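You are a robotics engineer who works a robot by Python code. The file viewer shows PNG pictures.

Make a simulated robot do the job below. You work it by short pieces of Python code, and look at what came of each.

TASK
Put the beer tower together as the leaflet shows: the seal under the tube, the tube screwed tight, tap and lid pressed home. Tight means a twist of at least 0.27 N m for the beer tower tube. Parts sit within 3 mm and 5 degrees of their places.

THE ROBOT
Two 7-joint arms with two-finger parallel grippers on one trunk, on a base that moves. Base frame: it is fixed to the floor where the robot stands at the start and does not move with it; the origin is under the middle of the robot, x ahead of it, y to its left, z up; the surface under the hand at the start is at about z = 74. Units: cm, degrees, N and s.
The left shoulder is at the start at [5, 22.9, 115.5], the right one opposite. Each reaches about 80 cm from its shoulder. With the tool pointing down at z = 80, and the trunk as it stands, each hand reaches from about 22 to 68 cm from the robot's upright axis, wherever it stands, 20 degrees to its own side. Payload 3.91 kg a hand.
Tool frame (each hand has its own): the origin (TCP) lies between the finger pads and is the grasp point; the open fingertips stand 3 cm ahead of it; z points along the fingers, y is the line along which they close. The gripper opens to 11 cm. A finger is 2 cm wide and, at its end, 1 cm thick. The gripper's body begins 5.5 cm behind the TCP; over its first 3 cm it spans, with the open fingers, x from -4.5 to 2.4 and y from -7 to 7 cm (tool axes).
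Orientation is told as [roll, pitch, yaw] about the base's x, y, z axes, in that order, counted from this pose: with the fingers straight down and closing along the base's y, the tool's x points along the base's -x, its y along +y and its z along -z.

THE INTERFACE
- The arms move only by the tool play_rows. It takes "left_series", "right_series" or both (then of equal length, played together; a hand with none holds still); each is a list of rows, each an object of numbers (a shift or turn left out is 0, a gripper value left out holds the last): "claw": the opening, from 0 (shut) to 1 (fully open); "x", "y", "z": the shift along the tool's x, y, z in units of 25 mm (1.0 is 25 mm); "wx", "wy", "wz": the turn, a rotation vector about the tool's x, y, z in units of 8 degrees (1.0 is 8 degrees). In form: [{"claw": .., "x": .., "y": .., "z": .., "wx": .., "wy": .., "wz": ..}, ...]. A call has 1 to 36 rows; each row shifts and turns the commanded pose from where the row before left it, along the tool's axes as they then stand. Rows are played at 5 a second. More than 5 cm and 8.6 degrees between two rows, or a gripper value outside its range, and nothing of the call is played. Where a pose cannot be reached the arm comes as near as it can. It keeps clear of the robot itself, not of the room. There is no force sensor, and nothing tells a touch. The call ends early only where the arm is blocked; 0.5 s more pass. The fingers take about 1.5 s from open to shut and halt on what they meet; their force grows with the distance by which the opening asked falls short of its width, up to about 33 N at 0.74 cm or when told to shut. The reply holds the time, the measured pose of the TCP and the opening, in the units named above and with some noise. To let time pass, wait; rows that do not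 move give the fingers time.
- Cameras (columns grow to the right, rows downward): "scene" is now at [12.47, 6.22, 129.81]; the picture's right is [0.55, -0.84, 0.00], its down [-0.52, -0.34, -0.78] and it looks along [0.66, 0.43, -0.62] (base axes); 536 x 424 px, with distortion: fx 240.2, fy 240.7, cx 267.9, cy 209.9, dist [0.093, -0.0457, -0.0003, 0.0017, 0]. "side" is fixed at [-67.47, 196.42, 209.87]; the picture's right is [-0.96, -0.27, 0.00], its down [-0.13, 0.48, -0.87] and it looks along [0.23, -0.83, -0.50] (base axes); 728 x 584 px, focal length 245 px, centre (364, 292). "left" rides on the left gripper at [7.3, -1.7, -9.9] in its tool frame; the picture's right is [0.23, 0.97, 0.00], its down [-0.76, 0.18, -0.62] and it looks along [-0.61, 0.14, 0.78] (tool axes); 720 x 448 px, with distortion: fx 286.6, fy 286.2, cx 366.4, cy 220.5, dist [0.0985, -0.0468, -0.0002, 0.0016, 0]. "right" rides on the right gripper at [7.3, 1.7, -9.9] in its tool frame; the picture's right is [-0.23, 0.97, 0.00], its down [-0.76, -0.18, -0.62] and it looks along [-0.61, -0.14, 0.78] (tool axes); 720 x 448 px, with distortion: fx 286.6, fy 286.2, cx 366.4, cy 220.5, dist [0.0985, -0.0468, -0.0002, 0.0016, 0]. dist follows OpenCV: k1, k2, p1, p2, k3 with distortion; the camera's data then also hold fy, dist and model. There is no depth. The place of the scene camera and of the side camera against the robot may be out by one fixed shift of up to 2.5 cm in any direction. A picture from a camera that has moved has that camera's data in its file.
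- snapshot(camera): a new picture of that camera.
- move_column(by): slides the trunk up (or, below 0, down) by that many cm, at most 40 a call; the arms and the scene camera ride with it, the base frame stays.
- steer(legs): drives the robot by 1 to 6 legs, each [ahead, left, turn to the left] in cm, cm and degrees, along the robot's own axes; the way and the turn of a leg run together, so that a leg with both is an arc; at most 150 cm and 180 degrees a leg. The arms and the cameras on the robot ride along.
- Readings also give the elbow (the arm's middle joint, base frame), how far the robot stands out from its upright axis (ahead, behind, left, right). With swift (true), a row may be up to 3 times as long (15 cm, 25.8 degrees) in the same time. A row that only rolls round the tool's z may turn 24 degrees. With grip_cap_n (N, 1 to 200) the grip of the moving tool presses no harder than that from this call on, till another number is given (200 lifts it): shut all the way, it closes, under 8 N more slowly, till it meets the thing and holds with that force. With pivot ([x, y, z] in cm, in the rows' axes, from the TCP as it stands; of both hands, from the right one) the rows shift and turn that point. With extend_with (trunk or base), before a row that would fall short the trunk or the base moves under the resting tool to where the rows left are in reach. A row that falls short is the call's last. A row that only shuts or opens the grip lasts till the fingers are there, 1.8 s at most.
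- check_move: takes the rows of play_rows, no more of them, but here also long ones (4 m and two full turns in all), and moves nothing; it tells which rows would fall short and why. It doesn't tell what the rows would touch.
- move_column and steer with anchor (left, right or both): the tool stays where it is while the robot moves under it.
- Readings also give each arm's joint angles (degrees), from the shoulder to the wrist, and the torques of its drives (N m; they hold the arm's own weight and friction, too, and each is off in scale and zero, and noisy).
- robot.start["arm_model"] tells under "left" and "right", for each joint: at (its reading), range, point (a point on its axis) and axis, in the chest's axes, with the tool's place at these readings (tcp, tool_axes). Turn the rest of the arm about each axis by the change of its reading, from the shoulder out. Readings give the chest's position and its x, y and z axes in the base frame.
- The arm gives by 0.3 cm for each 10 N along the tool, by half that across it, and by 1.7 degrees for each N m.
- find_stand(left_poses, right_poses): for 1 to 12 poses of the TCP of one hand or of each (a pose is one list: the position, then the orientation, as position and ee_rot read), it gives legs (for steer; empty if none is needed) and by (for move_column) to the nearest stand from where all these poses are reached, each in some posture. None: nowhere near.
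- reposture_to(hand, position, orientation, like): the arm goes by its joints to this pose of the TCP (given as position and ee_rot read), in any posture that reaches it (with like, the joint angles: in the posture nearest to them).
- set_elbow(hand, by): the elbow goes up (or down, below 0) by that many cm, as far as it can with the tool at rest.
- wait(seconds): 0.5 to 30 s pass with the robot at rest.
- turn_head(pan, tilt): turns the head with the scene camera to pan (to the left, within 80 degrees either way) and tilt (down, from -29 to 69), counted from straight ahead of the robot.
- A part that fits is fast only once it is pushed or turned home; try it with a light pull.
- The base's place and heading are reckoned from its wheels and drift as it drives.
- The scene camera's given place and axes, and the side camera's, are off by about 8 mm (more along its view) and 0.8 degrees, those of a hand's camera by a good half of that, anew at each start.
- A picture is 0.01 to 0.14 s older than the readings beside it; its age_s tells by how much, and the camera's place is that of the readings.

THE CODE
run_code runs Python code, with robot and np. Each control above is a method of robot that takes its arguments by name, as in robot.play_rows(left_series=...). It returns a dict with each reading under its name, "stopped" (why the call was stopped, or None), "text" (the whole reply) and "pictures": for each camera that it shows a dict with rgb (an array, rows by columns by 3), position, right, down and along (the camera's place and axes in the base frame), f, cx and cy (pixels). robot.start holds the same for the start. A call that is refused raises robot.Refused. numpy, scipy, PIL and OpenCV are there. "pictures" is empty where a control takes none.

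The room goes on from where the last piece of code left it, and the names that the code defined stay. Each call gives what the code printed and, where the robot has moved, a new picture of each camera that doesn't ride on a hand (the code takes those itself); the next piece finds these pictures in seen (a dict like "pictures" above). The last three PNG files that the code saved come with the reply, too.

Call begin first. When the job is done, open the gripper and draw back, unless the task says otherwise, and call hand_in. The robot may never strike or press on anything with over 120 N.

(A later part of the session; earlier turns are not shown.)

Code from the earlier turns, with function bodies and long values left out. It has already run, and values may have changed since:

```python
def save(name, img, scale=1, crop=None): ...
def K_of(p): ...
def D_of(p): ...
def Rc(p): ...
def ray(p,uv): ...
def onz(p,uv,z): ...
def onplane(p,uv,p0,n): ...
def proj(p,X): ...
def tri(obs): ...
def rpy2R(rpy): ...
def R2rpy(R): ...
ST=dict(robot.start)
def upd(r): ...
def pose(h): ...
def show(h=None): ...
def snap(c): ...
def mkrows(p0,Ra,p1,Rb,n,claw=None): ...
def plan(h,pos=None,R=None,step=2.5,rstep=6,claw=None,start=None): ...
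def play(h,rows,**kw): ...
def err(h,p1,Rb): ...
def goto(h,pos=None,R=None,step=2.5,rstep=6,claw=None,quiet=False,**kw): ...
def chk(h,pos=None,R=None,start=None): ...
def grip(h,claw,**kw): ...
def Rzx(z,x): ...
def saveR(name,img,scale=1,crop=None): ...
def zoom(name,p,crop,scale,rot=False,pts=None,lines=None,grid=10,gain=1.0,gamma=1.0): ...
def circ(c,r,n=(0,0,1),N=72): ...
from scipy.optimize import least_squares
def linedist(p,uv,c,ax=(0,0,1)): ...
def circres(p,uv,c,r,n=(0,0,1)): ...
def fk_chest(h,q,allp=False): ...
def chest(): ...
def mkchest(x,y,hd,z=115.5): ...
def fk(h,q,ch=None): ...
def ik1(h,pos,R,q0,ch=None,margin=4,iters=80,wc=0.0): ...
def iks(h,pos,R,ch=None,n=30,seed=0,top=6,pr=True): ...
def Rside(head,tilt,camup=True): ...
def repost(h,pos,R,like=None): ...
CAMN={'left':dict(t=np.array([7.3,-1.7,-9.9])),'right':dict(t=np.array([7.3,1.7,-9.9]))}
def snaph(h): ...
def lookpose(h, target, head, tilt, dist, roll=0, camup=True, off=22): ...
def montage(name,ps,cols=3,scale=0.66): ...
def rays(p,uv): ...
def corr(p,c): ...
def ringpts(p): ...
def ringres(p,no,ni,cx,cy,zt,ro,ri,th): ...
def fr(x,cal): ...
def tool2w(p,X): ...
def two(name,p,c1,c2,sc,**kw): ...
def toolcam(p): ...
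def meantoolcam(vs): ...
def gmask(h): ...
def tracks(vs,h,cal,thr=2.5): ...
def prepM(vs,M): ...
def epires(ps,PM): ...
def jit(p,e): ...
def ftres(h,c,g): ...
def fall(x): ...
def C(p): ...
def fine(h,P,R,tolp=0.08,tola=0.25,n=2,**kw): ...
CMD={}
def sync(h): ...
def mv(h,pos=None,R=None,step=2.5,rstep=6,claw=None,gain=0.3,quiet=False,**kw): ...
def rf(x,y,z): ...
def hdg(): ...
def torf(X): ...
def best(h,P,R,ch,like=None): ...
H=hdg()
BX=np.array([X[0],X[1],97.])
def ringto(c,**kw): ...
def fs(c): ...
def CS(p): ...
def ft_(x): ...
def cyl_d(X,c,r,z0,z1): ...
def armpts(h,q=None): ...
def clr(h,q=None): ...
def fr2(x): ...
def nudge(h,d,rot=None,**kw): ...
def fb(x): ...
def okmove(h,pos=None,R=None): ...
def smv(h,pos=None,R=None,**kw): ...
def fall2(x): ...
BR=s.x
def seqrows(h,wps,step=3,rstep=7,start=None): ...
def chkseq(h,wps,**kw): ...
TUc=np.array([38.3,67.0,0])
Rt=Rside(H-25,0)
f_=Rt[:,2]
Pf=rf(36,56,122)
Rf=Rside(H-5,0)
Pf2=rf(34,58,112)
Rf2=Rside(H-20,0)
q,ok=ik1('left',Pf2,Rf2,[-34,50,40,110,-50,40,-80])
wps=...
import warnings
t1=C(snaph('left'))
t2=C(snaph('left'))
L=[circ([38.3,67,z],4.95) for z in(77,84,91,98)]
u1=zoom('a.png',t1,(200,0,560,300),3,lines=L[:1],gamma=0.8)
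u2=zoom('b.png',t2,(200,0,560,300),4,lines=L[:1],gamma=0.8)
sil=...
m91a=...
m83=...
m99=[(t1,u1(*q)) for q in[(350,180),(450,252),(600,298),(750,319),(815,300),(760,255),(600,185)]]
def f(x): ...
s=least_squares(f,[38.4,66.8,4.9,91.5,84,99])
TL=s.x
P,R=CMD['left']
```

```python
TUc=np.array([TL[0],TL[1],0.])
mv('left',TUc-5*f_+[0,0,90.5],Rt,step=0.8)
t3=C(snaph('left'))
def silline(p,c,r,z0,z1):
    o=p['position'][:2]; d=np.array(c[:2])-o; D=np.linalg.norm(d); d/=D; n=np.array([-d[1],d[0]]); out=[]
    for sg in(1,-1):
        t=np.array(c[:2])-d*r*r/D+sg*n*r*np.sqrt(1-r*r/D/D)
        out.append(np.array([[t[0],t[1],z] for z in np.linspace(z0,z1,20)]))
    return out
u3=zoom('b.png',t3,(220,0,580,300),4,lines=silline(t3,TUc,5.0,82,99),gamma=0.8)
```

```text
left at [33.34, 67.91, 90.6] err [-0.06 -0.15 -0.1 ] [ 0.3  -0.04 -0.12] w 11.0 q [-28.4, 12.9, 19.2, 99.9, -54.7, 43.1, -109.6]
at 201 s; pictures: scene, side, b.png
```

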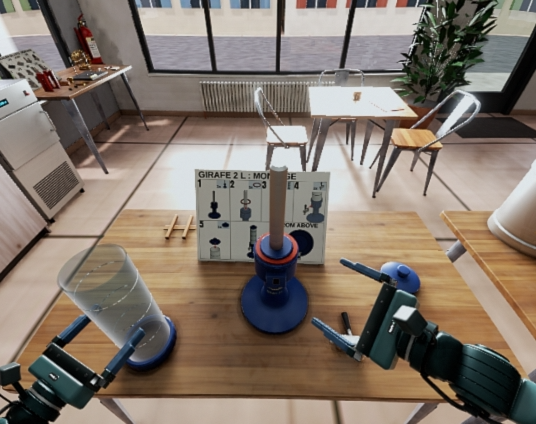

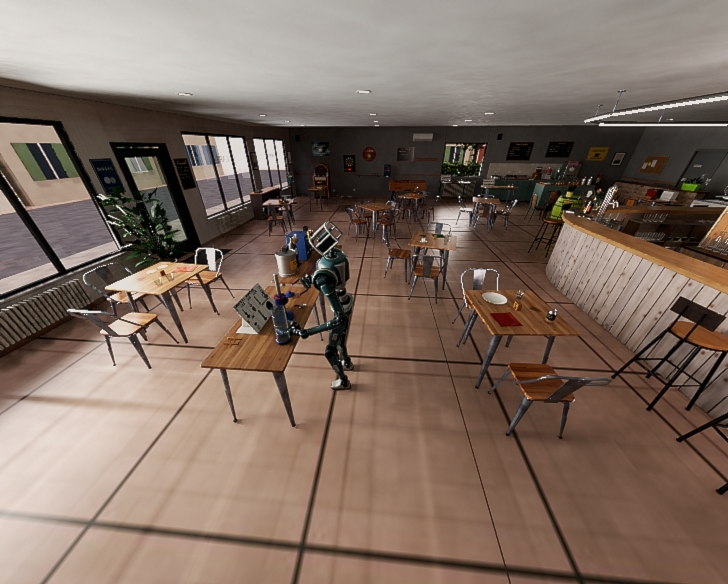

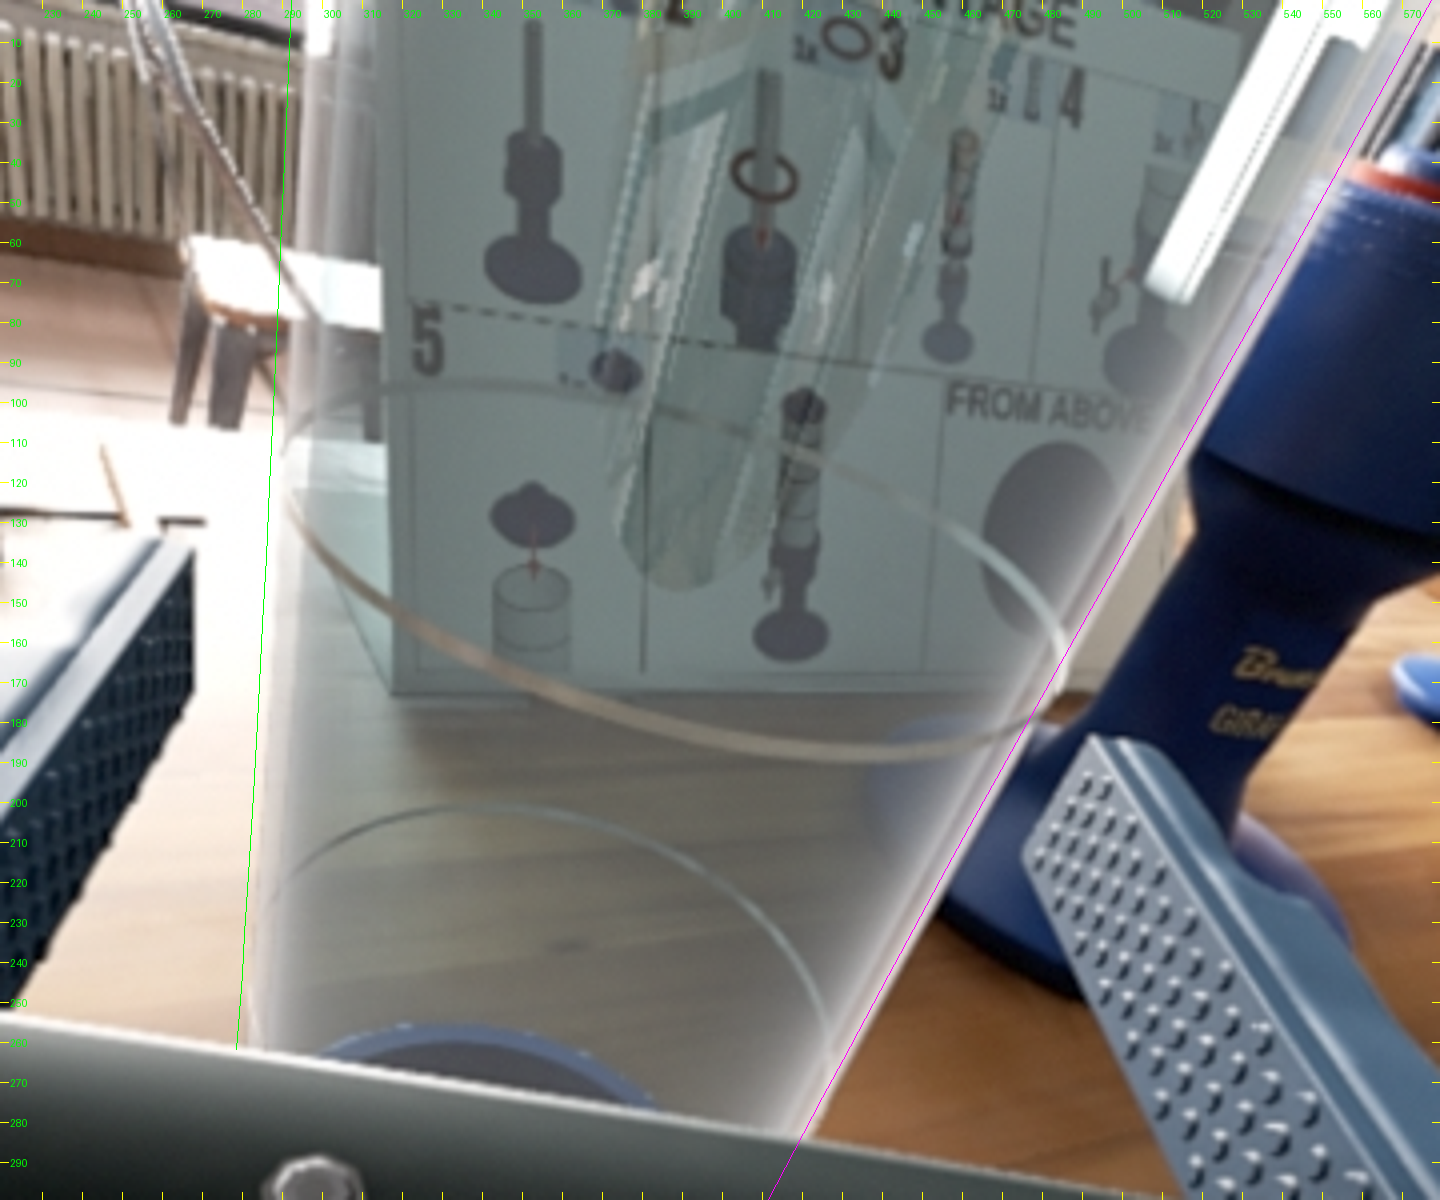

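```python
TUc=TUc+0.1*Rt[:,1]
mv('left',TUc-1.0*f_+[0,0,90.5],Rt,step=0.5)
t4=C(snaph('left')); tq0=np.array(ST['left_joint torques'])
grip('left',0,grip_cap_n=30)
upd(robot.wait(seconds=0.7)); show('left')
t5=C(snaph('left'))
montage('m.png',[t4,t5],cols=2,scale=1)
```

```text
left at [37.24, 66.7, 90.55] err [-0.07  0.13 -0.05] [ 0.2  -0.03 -0.12] w 11.0 q [-23.0, 13.3, 14.7, 98.2, -57.8, 38.7, -107.8]
left grip 9.85
left [37.12, 66.75, 90.59] [106.9, 89.7, -85.1] w 9.85 q [-22.9, 13.5, 14.8, 98.0, -57.6, 39.1, -107.8] el [-7.46, 57.64, 98.22]
t 204.9 base [4.26, 28.74, 13.0] chest [4.22, 29.02, 126.67] stopped None
at 205 s; pictures: scene, side, m.png
```

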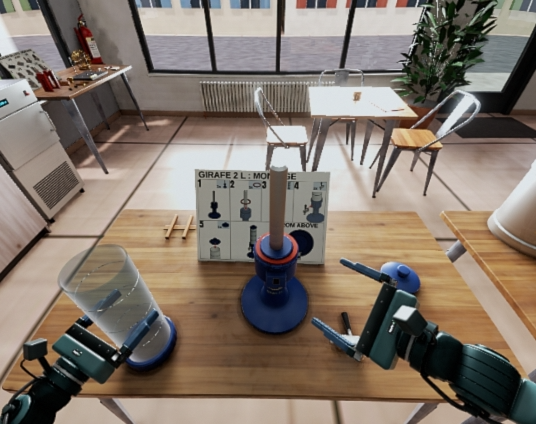

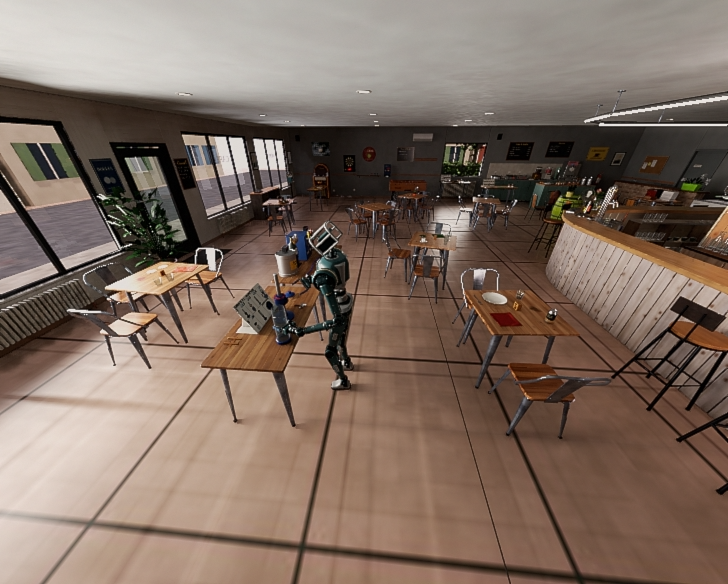

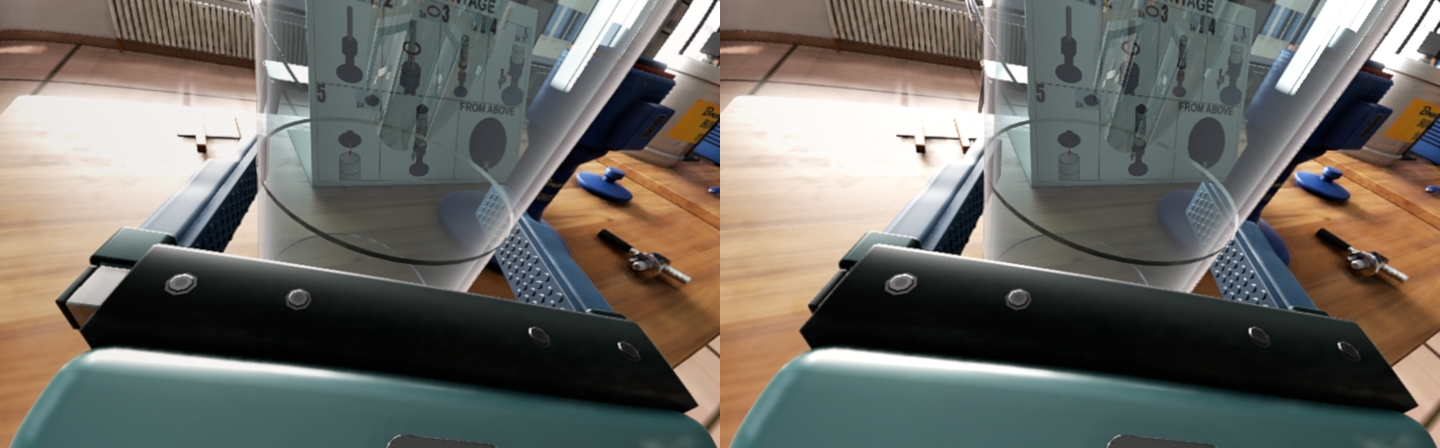

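```python
PgT=CMD['left'][0].copy()
mv('left',PgT+[0,0,4],Rt,step=0.8,gain=0)
t6=C(snaph('left')); print(ST['left_joint torques'],tq0)
mv('left',PgT+[0,0,16],Rt,step=1.5,gain=0)
t7=C(snaph('left'))
montage('m.png',[t6,t7],cols=2,scale=1)
P,R=lookpose('right',[BX[0],BX[1],98],H+55,-12,28,0,camup=True); print(torf(P))
smv('right',P,R)
p=C(snaph('right')); save('r.png',p['rgb'],1.5)
```

```text
left at [37.12, 66.78, 94.5] err [0.07 0.01 0.02] [ 0.25 -0.16  0.08] w 9.85 q [-25.7, 17.7, 14.0, 106.5, -59.7, 33.4, -99.9]
[3.22, 2.82, 4.33, 4.99, 1.34, 0.27, -0.1] [ 2.53  3.09  2.67  3.81  0.72  0.14 -0.01]
left at [37.0, 66.9, 106.47] err [ 0.19 -0.11  0.05] [ 0.09 -0.04  0.08] w 9.85 q [-33.6, 40.3, 14.7, 126.9, -65.9, 12.2, -72.0]
[ 44.   -15.79  97.76]
right at [50.66, 23.45, 97.74] err [-0.01  0.07  0.02] [-0.33 -0.03 -0.24] w 11.01 q [25.4, 55.4, -69.0, 94.8, -146.8, -43.4, 15.2]
at 210 s; pictures: scene, side, m.png, r.png
```

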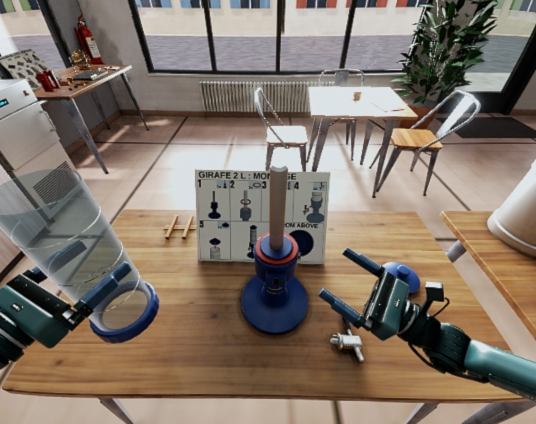

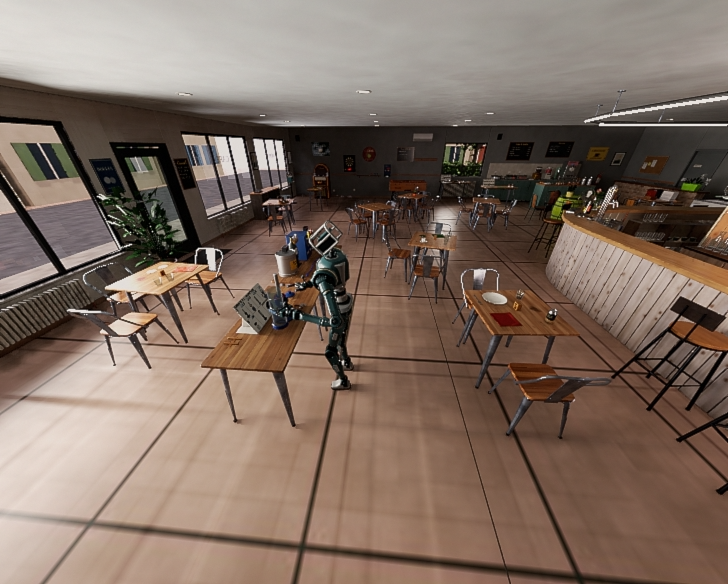

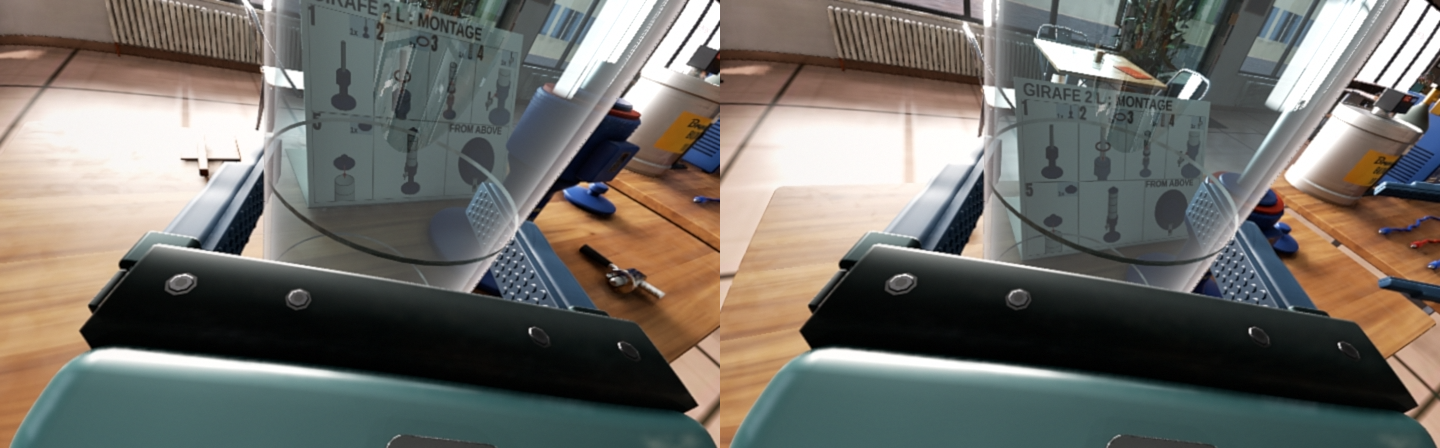

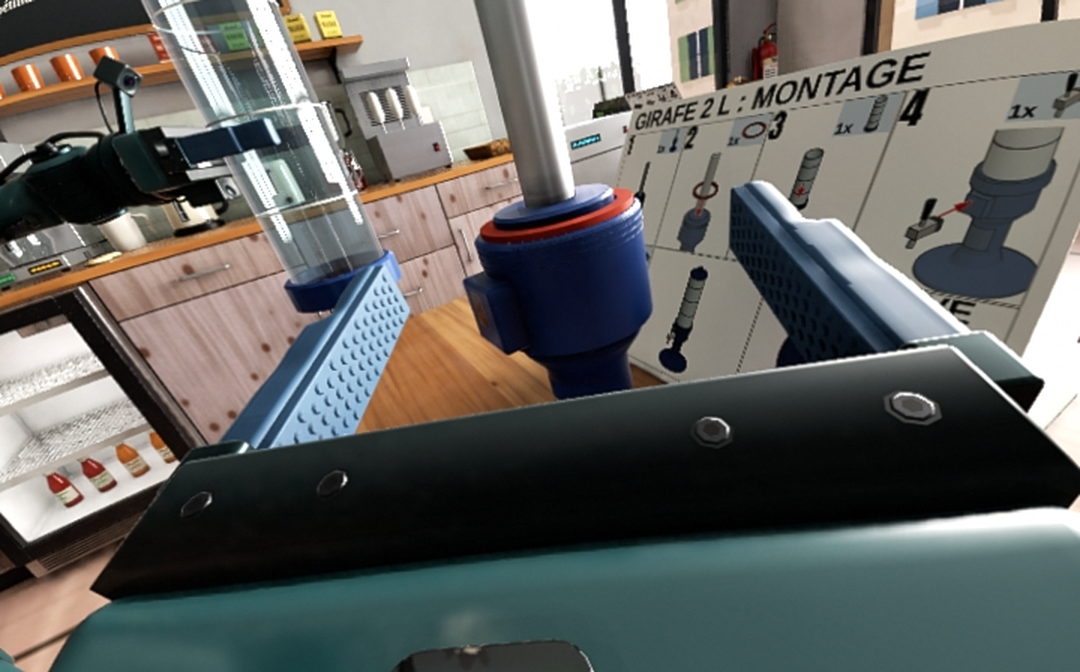

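```python
Bc=np.array([55.85,38.85,0])
wps=[(rf(49,22,119),Rt),(rf(52,15,131),Rt),(rf(52,13,138.5),Rt),(Bc-1.0*f_+[0,0,138.5],Rt),(Bc-1.0*f_+[0,0,112],Rt)]
if chkseq('left',wps):
    for P,R in wps[:4]:
        r=mv('left',P,R,step=1.5,gain=0.15)
        if r['stopped']: break
upd(robot.turn_head(pan=0,tilt=22))
p=CS(snap('scene')); 
zoom('a.png',p,(150,40,400,400),3,lines=[circ([Bc[0],Bc[1],122.1],5.8),circ([Bc[0],Bc[1],118.3],1.56),circ([Bc[0],Bc[1],97],4.75)])
```

```text
20 every row is in reach
left at [47.11, 61.3, 118.91] err [0.13 0.22 0.09] [ 0.1  -0.03  0.18] w 9.85 q [28.8, 72.5, -40.0, 131.1, -12.4, -25.7, -96.2]
left at [51.64, 55.36, 130.89] err [0.1  0.01 0.11] [ 0.09 -0.03  0.08] w 9.85 q [65.4, 57.1, -52.4, 128.3, 21.6, -45.7, -119.9]
left at [52.15, 53.37, 138.6] err [ 0.04  0.05 -0.1 ] [ 0.09 -0.05  0.08] w 9.85 q [79.4, 50.7, -52.4, 123.9, 33.9, -54.4, -125.2]
left at [54.91, 39.05, 138.43] err [-0.04  0.01  0.07] [ 0.1  -0.01  0.18] w 9.85 q [84.5, 22.9, -60.8, 116.2, 17.6, -71.0, -118.0]
at 221 s; pictures: scene, side, a.png
```

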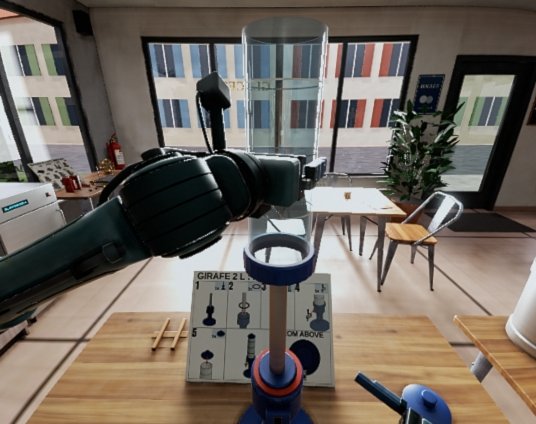

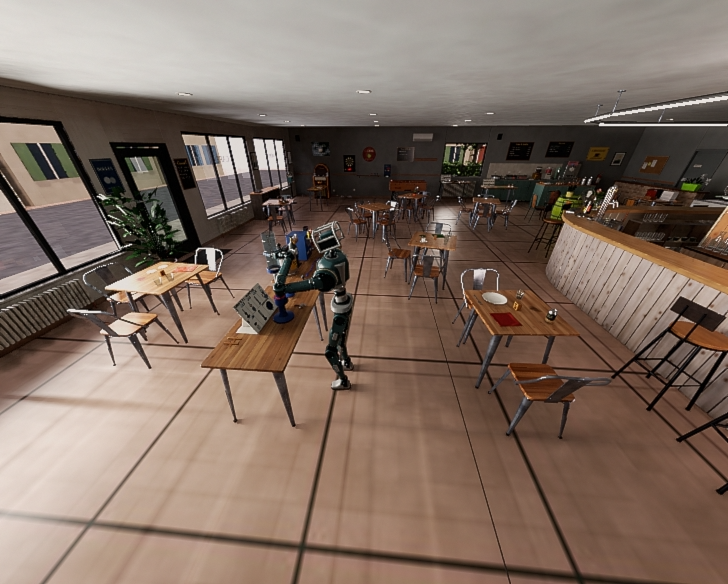

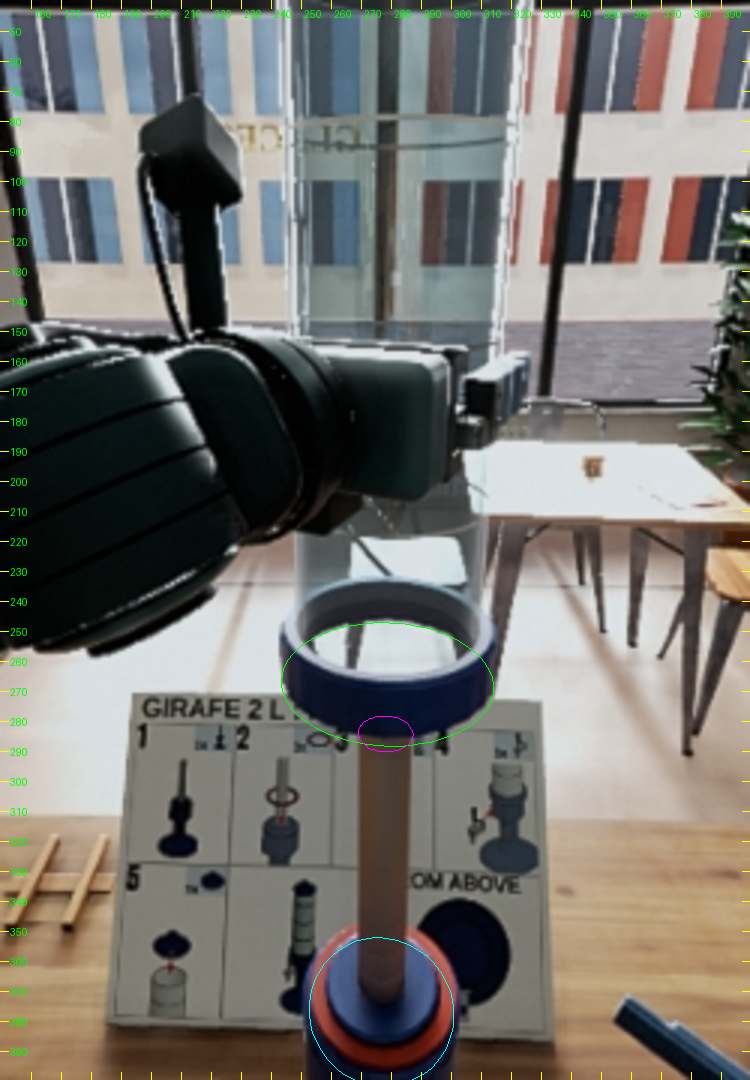

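```python
mv('left',Bc-1.0*f_+[0,0,130],Rt,step=1,gain=0.15)
mv('left',Bc-1.0*f_+[0,0,115.8],Rt,step=1.2,gain=0.15)
upd(robot.turn_head(pan=0,tilt=42))
w1=C(snaph('right'))
x1=zoom('a.png',w1,(270,10,460,250),5,gamma=0.6)
p=CS(snap('scene')); zoom('b.png',p,(220,170,340,330),6,gamma=0.7)
```

```text
left at [54.75, 39.09, 129.94] err [ 0.12 -0.03  0.06] [0.1  0.03 0.08] w 9.85 q [73.8, 25.7, -66.9, 120.7, 4.1, -67.6, -112.5]
left at [54.72, 39.16, 115.77] err [ 0.15 -0.1   0.03] [0.1  0.02 0.08] w 9.85 q [55.8, 28.1, -75.6, 117.2, -21.6, -58.1, -102.2]
at 227 s; pictures: scene, side, a.png, b.png
```

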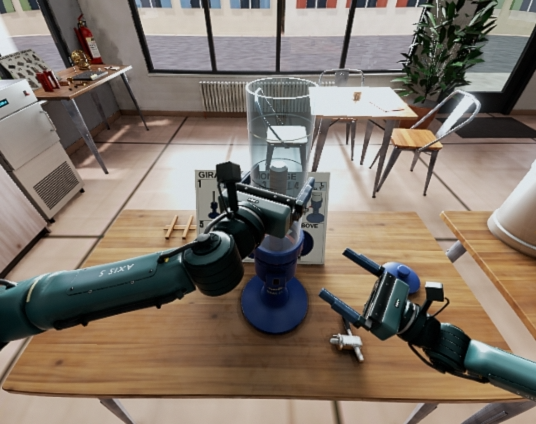

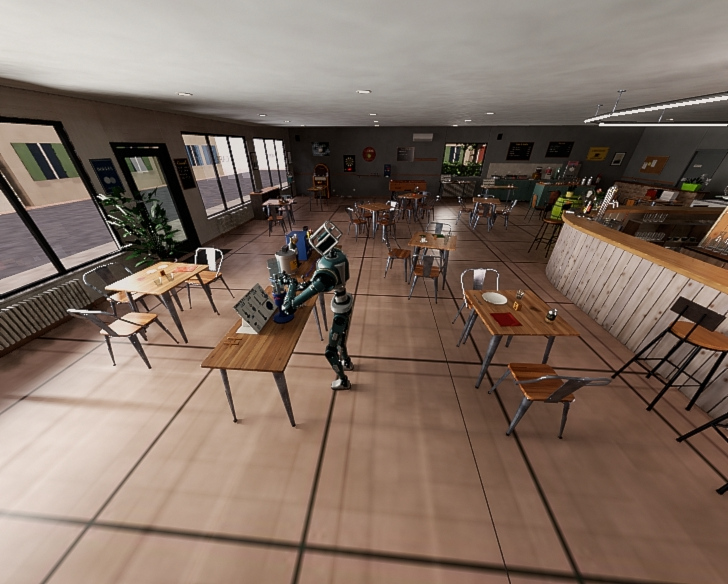

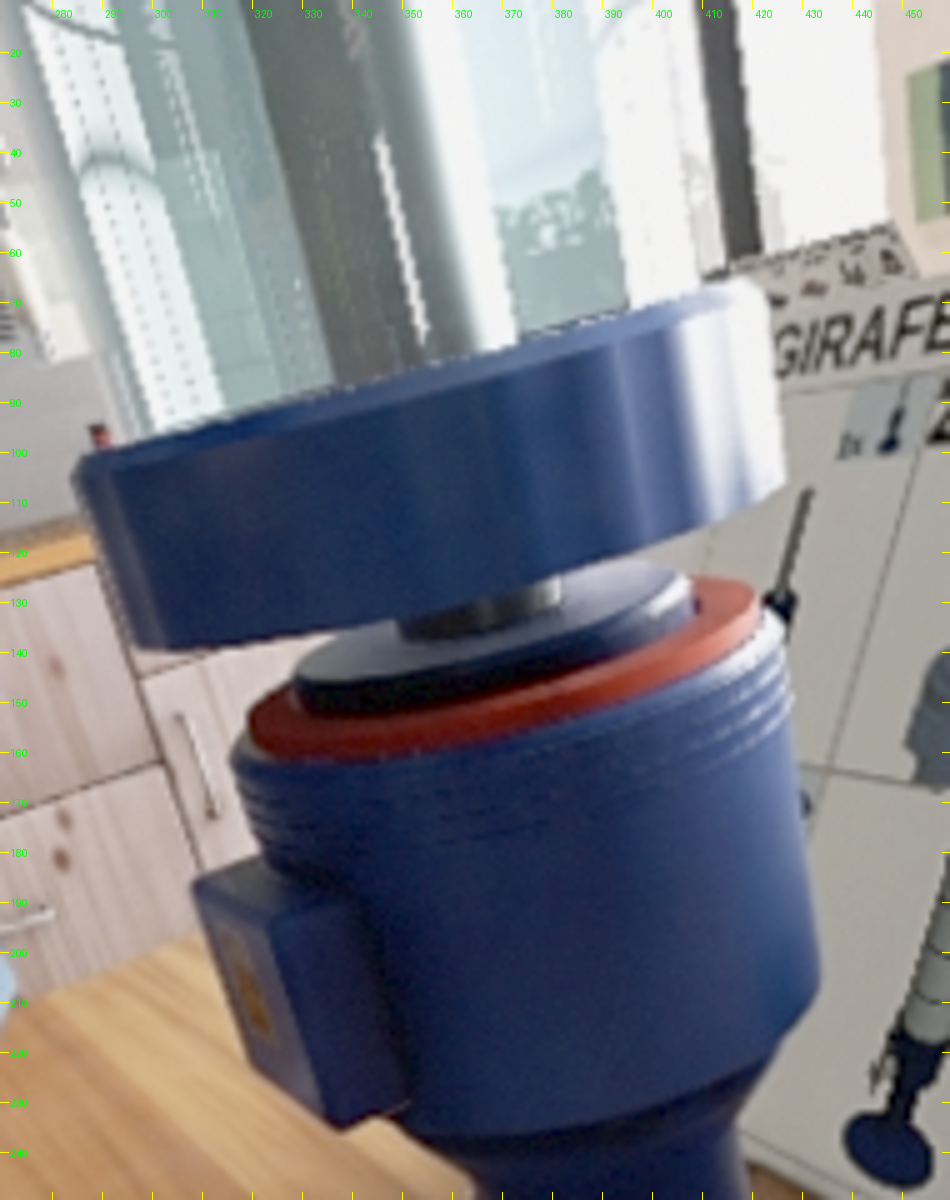

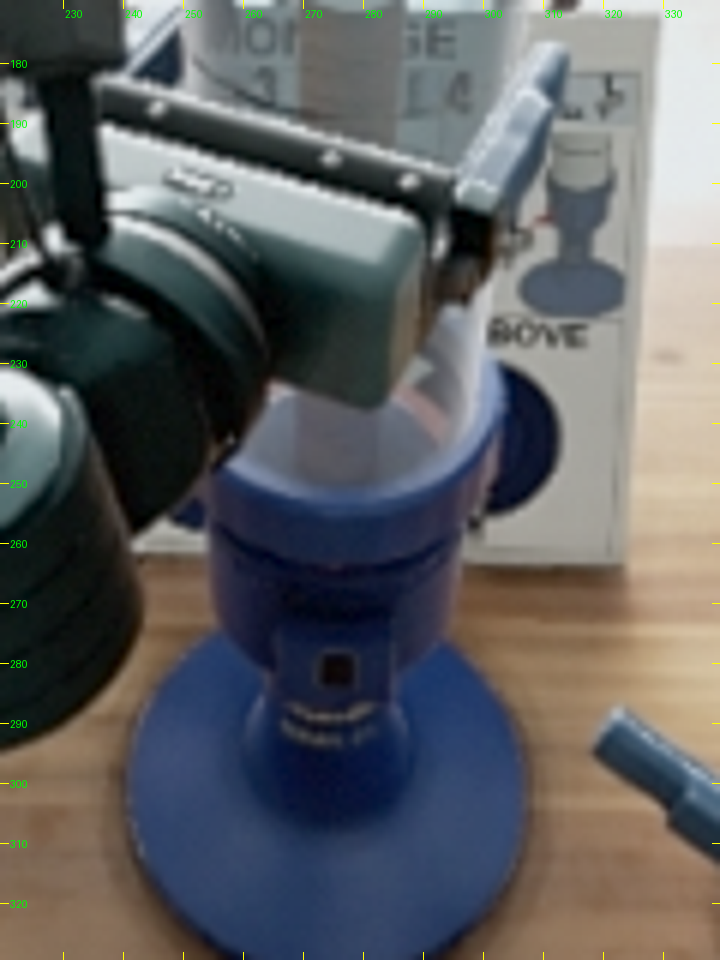

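```python
P,R=lookpose('right',[BX[0],BX[1],98],H+100,-10,28,0,camup=True); print(torf(P))
Pm,Rm=lookpose('right',[BX[0],BX[1],98],H+78,-10,29,0,camup=True)
if chkseq('right',[(Pm,Rm),(P,R)]):
    mv('right',Pm,Rm); mv('right',P,R)
w2=C(snaph('right'))
x2=zoom('a.png',w2,(270,10,460,250),5,gamma=0.6)
```

```text
[ 56.06 -17.87  98.33]
6 right hand would fall short: row 6 (row 6: the arm is stretched; short by 2.1 cm and 7.0 degrees; the last pose is in reach with the trunk moved by -10.0 cm; with extend_with the robot looks for a place from which the rows are in reach)
at 227 s; pictures: scene, side, a.png
```

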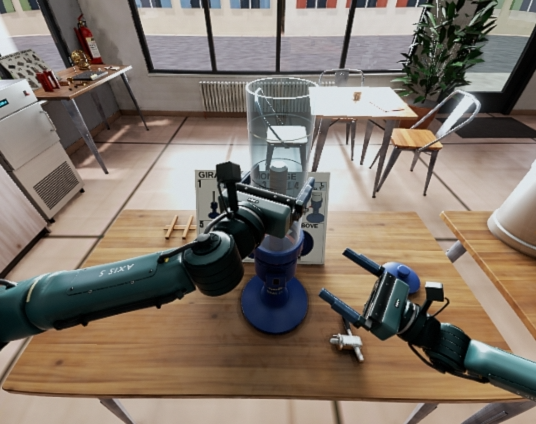

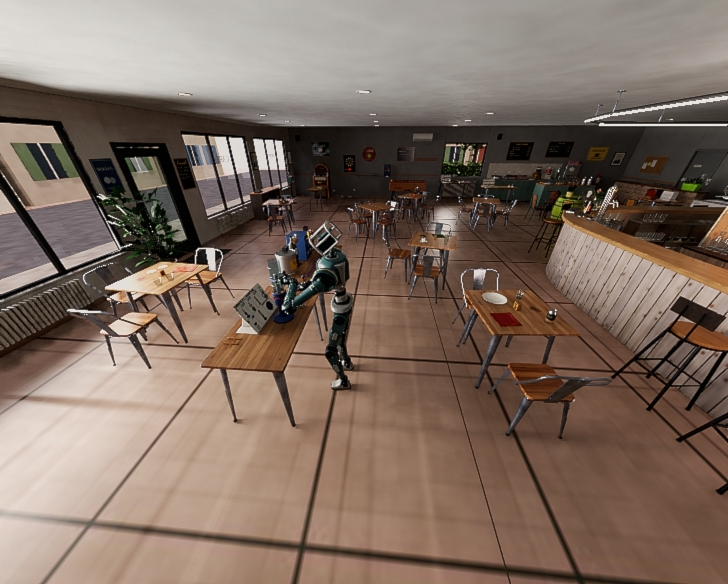

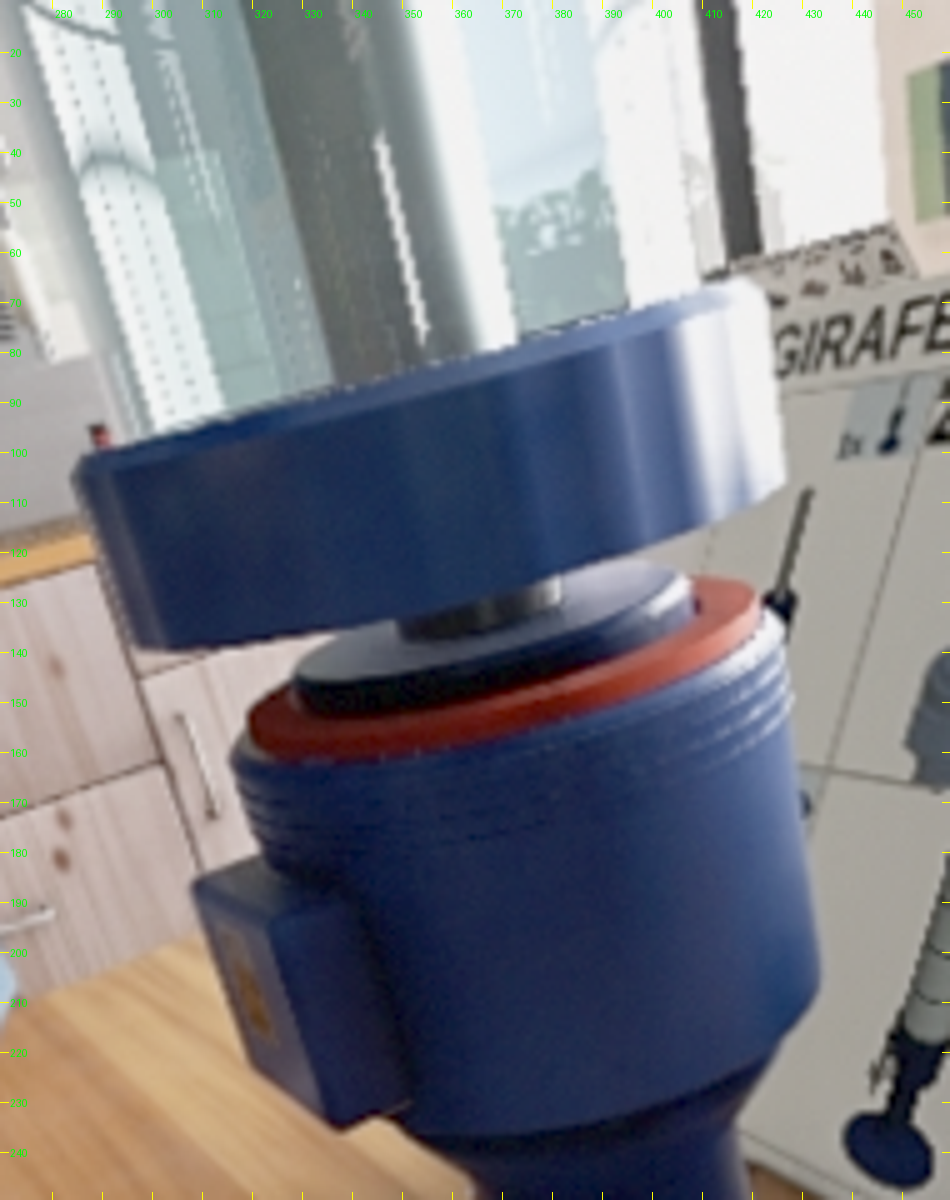

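```python
P,R=lookpose('right',[BX[0],BX[1],98],H+88,-3,27,0,camup=True); print(torf(P))
if chkseq('right',[(P,R)]): mv('right',P,R)
w2=C(snaph('right'))
x2=zoom('a.png',w2,(270,10,460,250),5,gamma=0.6)
Pm,Rm=lookpose('right',[BX[0],BX[1],97],H+55,-12,29,0,camup=True)
P,R=lookpose('right',[BX[0],BX[1],96.5],H+18,-15,27,0,camup=True); print(torf(P),torf(P+R@CAMN['right']['t']))
if chkseq('right',[(Pm,Rm),(P,R)]): mv('right',Pm,Rm); mv('right',P,R)
w3=C(snaph('right'))
x3=zoom('b.png',w3,(270,10,460,250),5,gamma=0.6)
```

```text
[ 52.63 -17.17  99.98]
5 every row is in reach
right at [59.66, 24.2, 100.09] err [-0.07 -0.04 -0.11] [ 0.18  0.15 -0.22] w 11.01 q [67.8, 38.7, -107.9, 53.3, -162.4, -77.5, 52.2]
[38.16 -7.39 95.29] [ 27.79 -12.55  99.78]
10 every row is in reach
right at [50.38, 22.54, 96.88] err [-0.01  0.04  0.05] [0.26 0.09 0.4 ] w 11.01 q [48.5, 57.0, -102.3, 94.1, -125.5, -54.3, 1.0]
right at [43.16, 30.48, 95.33] err [ 0.15 -0.04 -0.04] [ 0.21 -0.34 -0.12] w 11.01 q [20.5, 36.6, -86.0, 103.8, -91.4, -68.2, -61.2]
at 232 s; pictures: scene, side, a.png, b.png
```

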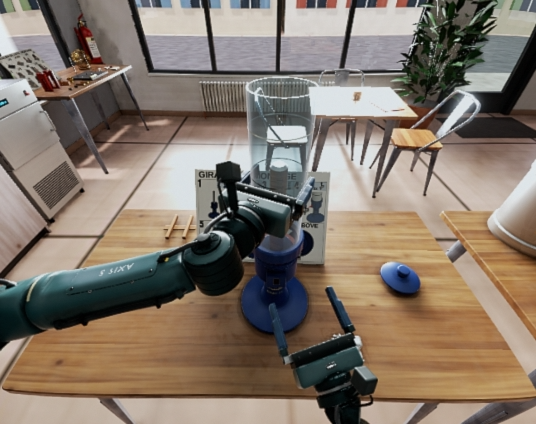

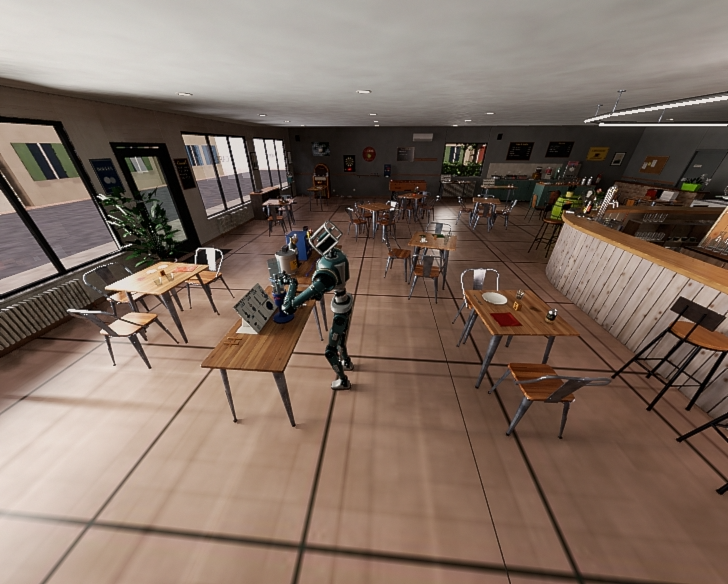

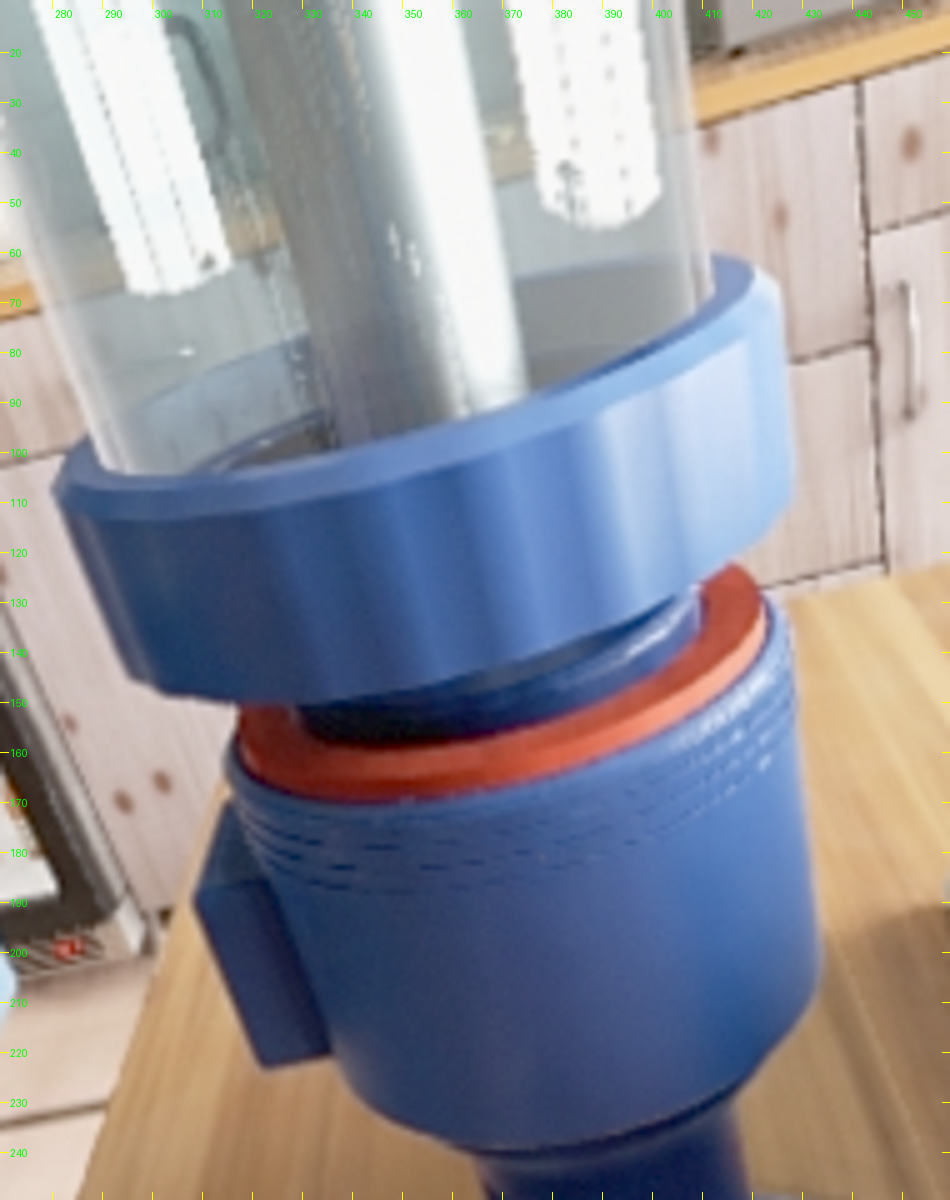

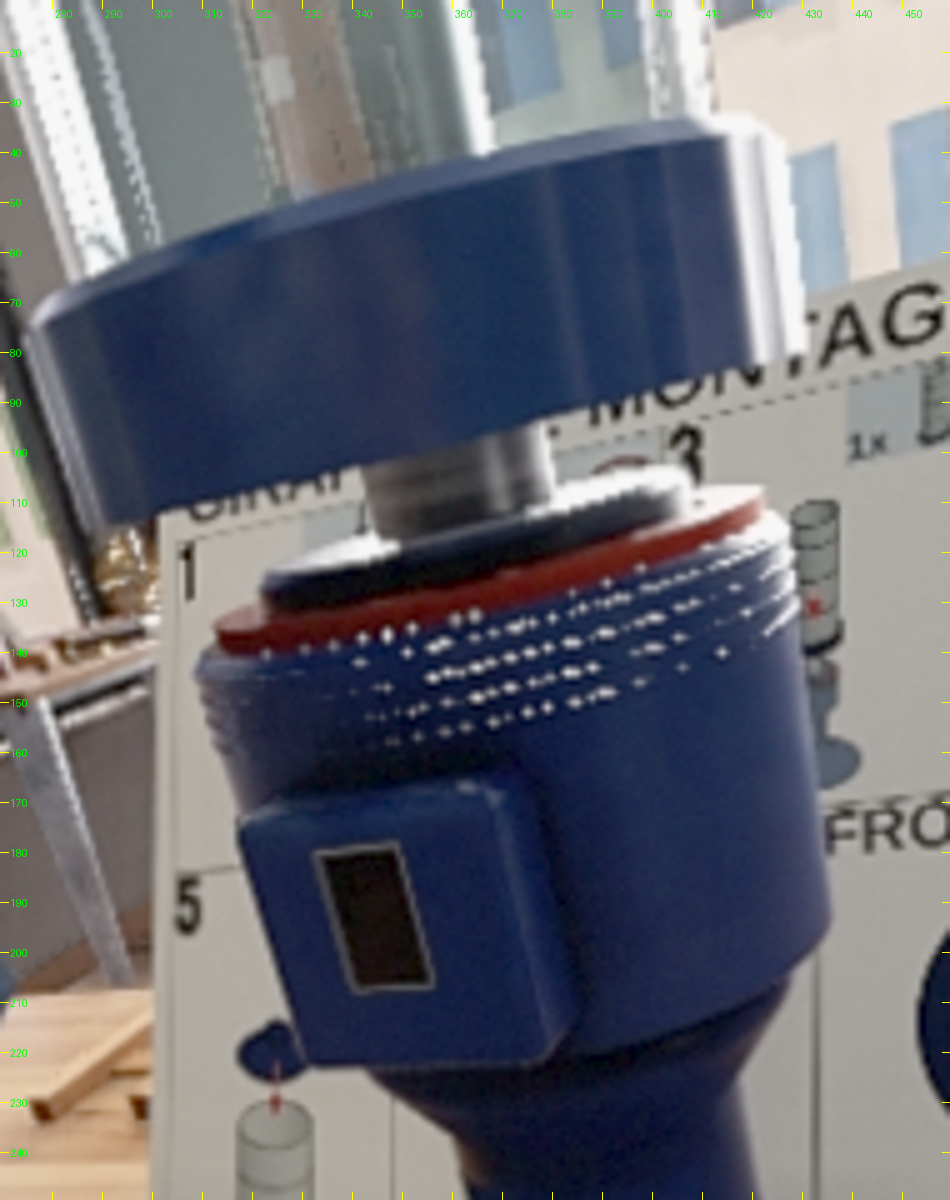

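```python
def bearing(p,uv): o,d=ray(p,uv); return np.arctan2(d[1],d[0])
def centre(p,l,r):
    bl=np.mean([bearing(p,q) for q in l]); br=np.mean([bearing(p,q) for q in r]); return (bl+br)/2,(bl-br)/2
data=[(w1,x1,[(77,485),(125,625)],[(773,330),(787,470)],[(233,765),(258,845)],[(797,740),(820,960)]),
      (w2,x2,[(55,497),(120,660)],[(784,320),(795,490)],[(226,770),(325,1040)],[(800,720),(822,960)]),
      (w3,x3,[(28,340),(85,520)],[(790,180),(807,335)],[(197,680),(235,795)],[(803,650),(830,890)])]
A=[];b=[]
for p,x,cl,cr,hl,hr in data:
    c,cw=centre(p,[x(*q) for q in cl],[x(*q) for q in cr]); h_,hw=centre(p,[x(*q) for q in hl],[x(*q) for q in hr])
    D=np.linalg.norm(p['position'][:2]-BR[:2]); print('lat',(c-h_)*D,'r collar',D*np.sin(cw),'r head',D*np.sin(hw),np.degrees(h_))
    A.append([-np.sin(h_),np.cos(h_)]); b.append((c-h_)*D)
off=np.linalg.lstsq(np.array(A),np.array(b),rcond=None)[0]; print('collar - head',off,np.array(A)@off-b)
cb=[(w1,x1(*q)) for q in[(150,648),(280,638),(450,608),(620,558),(760,503)]]+[(w2,x2(*q)) for q in[(170,694),(300,703),(480,672),(650,605),(770,535)]]+[(w3,x3(*q)) for q in[(150,512),(350,463),(560,410),(750,365)]]
ctp=[(w1,x1(*q)) for q in[(130,462),(300,425),(500,368),(700,315)]]+[(w2,x2(*q)) for q in[(100,520),(280,512),(500,448),(690,365)]]+[(w3,x3(*q)) for q in[(80,308),(250,240),(450,180),(650,142)]]
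c0=BR[:2]+off
def f(x): n=[x[2],x[3],1]; return [circres(p,uv,[c0[0],c0[1],x[0]],5.8,n) for p,uv in cb]+[circres(p,uv,[c0[0],c0[1],x[1]],5.85,n) for p,uv in ctp]
s=least_squares(f,[99.2,102,0,0]); print(s.x[:2],np.degrees(s.x[2:]),s.fun)
rb_=[(w1,x1(*q)) for q in[(330,760),(500,740),(680,680)]]+[(w2,x2(*q)) for q in[(330,802),(500,785),(680,718)]]+[(w3,x3(*q)) for q in[(300,648),(500,608),(680,552)]]
print('seal bottom',least_squares(lambda x:[circres(p,uv,[BR[0],BR[1],x[0]],4.75) for p,uv in rb_],[96.9]).x)
```

```text
lat 0.29505682449838805 r collar 5.8763431795189325 r head 5.139725292217693 73.60550991540055
lat 0.3155641069957059 r collar 5.843497601443536 r head 5.170824431956178 107.02026549767028
lat 0.153386337161909 r collar 5.93281919277661 r head 5.130890183324746 36.312570161628656
collar - head [-0.32 -0.04] [-0.  0.  0.]
[ 99.25 101.98] [ 0.23 -0.81] [0.65 0.28 0.95 0.67 1.54 1.5  1.06 0.53 0.75 2.   0.25 0.29 0.82 0.88 1.62 1.7  0.44 1.26 0.46 0.59 0.68 0.61 0.98 0.72 2.07 1.35]
seal bottom [97.01]
at 232 s; pictures: none, as the robot has not moved
```

```python
def tq(h): return np.array(ST[h+'_joint torques'],float)
def force(h,t0,at=None):
    p,R,pts,ax=fk(h,ST[h+'_joint angles']); at=p if at is None else np.array(at)
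    Jv=np.cross(ax,(at-pts)/100); w=1/np.array([0.3,0.3,0.2,0.2,0.06,0.06,0.06])
    return -np.linalg.lstsq(Jv*w[:,None],(tq(h)-t0)*w,rcond=None)[0]
nudge('left',[0.32,0.04,0]); nudge('left',[0,0,-1.5],step=0.4); t0=tq('left')
w4=C(snaph('right')); zoom('a.png',w4,(270,30,460,230),4,gamma=0.6)
for i in range(3):
    nudge('left',[0,0,-0.4],step=0.2,quiet=True); e,a=err('left',*CMD['left']); F=force('left',t0); print(i,ST['left_position'],e,a,'F',F)
    if F[2]>4: break
w5=C(snaph('right')); zoom('b.png',w5,(270,30,460,230),4,gamma=0.6)
```

```text
left at [55.01, 39.07, 115.85] err [ 0.16  0.04 -0.05] [-0.01 -0.   -0.03] w 9.85 q [56.1, 28.0, -75.4, 116.6, -21.2, -57.6, -102.2]
left at [54.98, 39.01, 114.39] err [ 0.19  0.1  -0.09] [ 0.08 -0.02  0.17] w 9.85 q [54.3, 28.0, -76.1, 115.6, -24.0, -56.5, -100.9]
0 [55.14, 39.14, 113.96] [ 0.03 -0.03 -0.06] [-0.01 -0.    0.07] F [ 0.37  0.02 -0.44]
1 [55.1, 39.08, 113.59] [ 0.07  0.03 -0.09] [-0.01 -0.    0.17] F [ 0.33  0.15 -0.6 ]
2 [55.01, 39.12, 113.31] [ 0.16 -0.01 -0.21] [ 0.09 -0.    0.17] F [ 2.05 -0.86 -0.58]
at 236 s; pictures: scene, side, a.png, b.png
```

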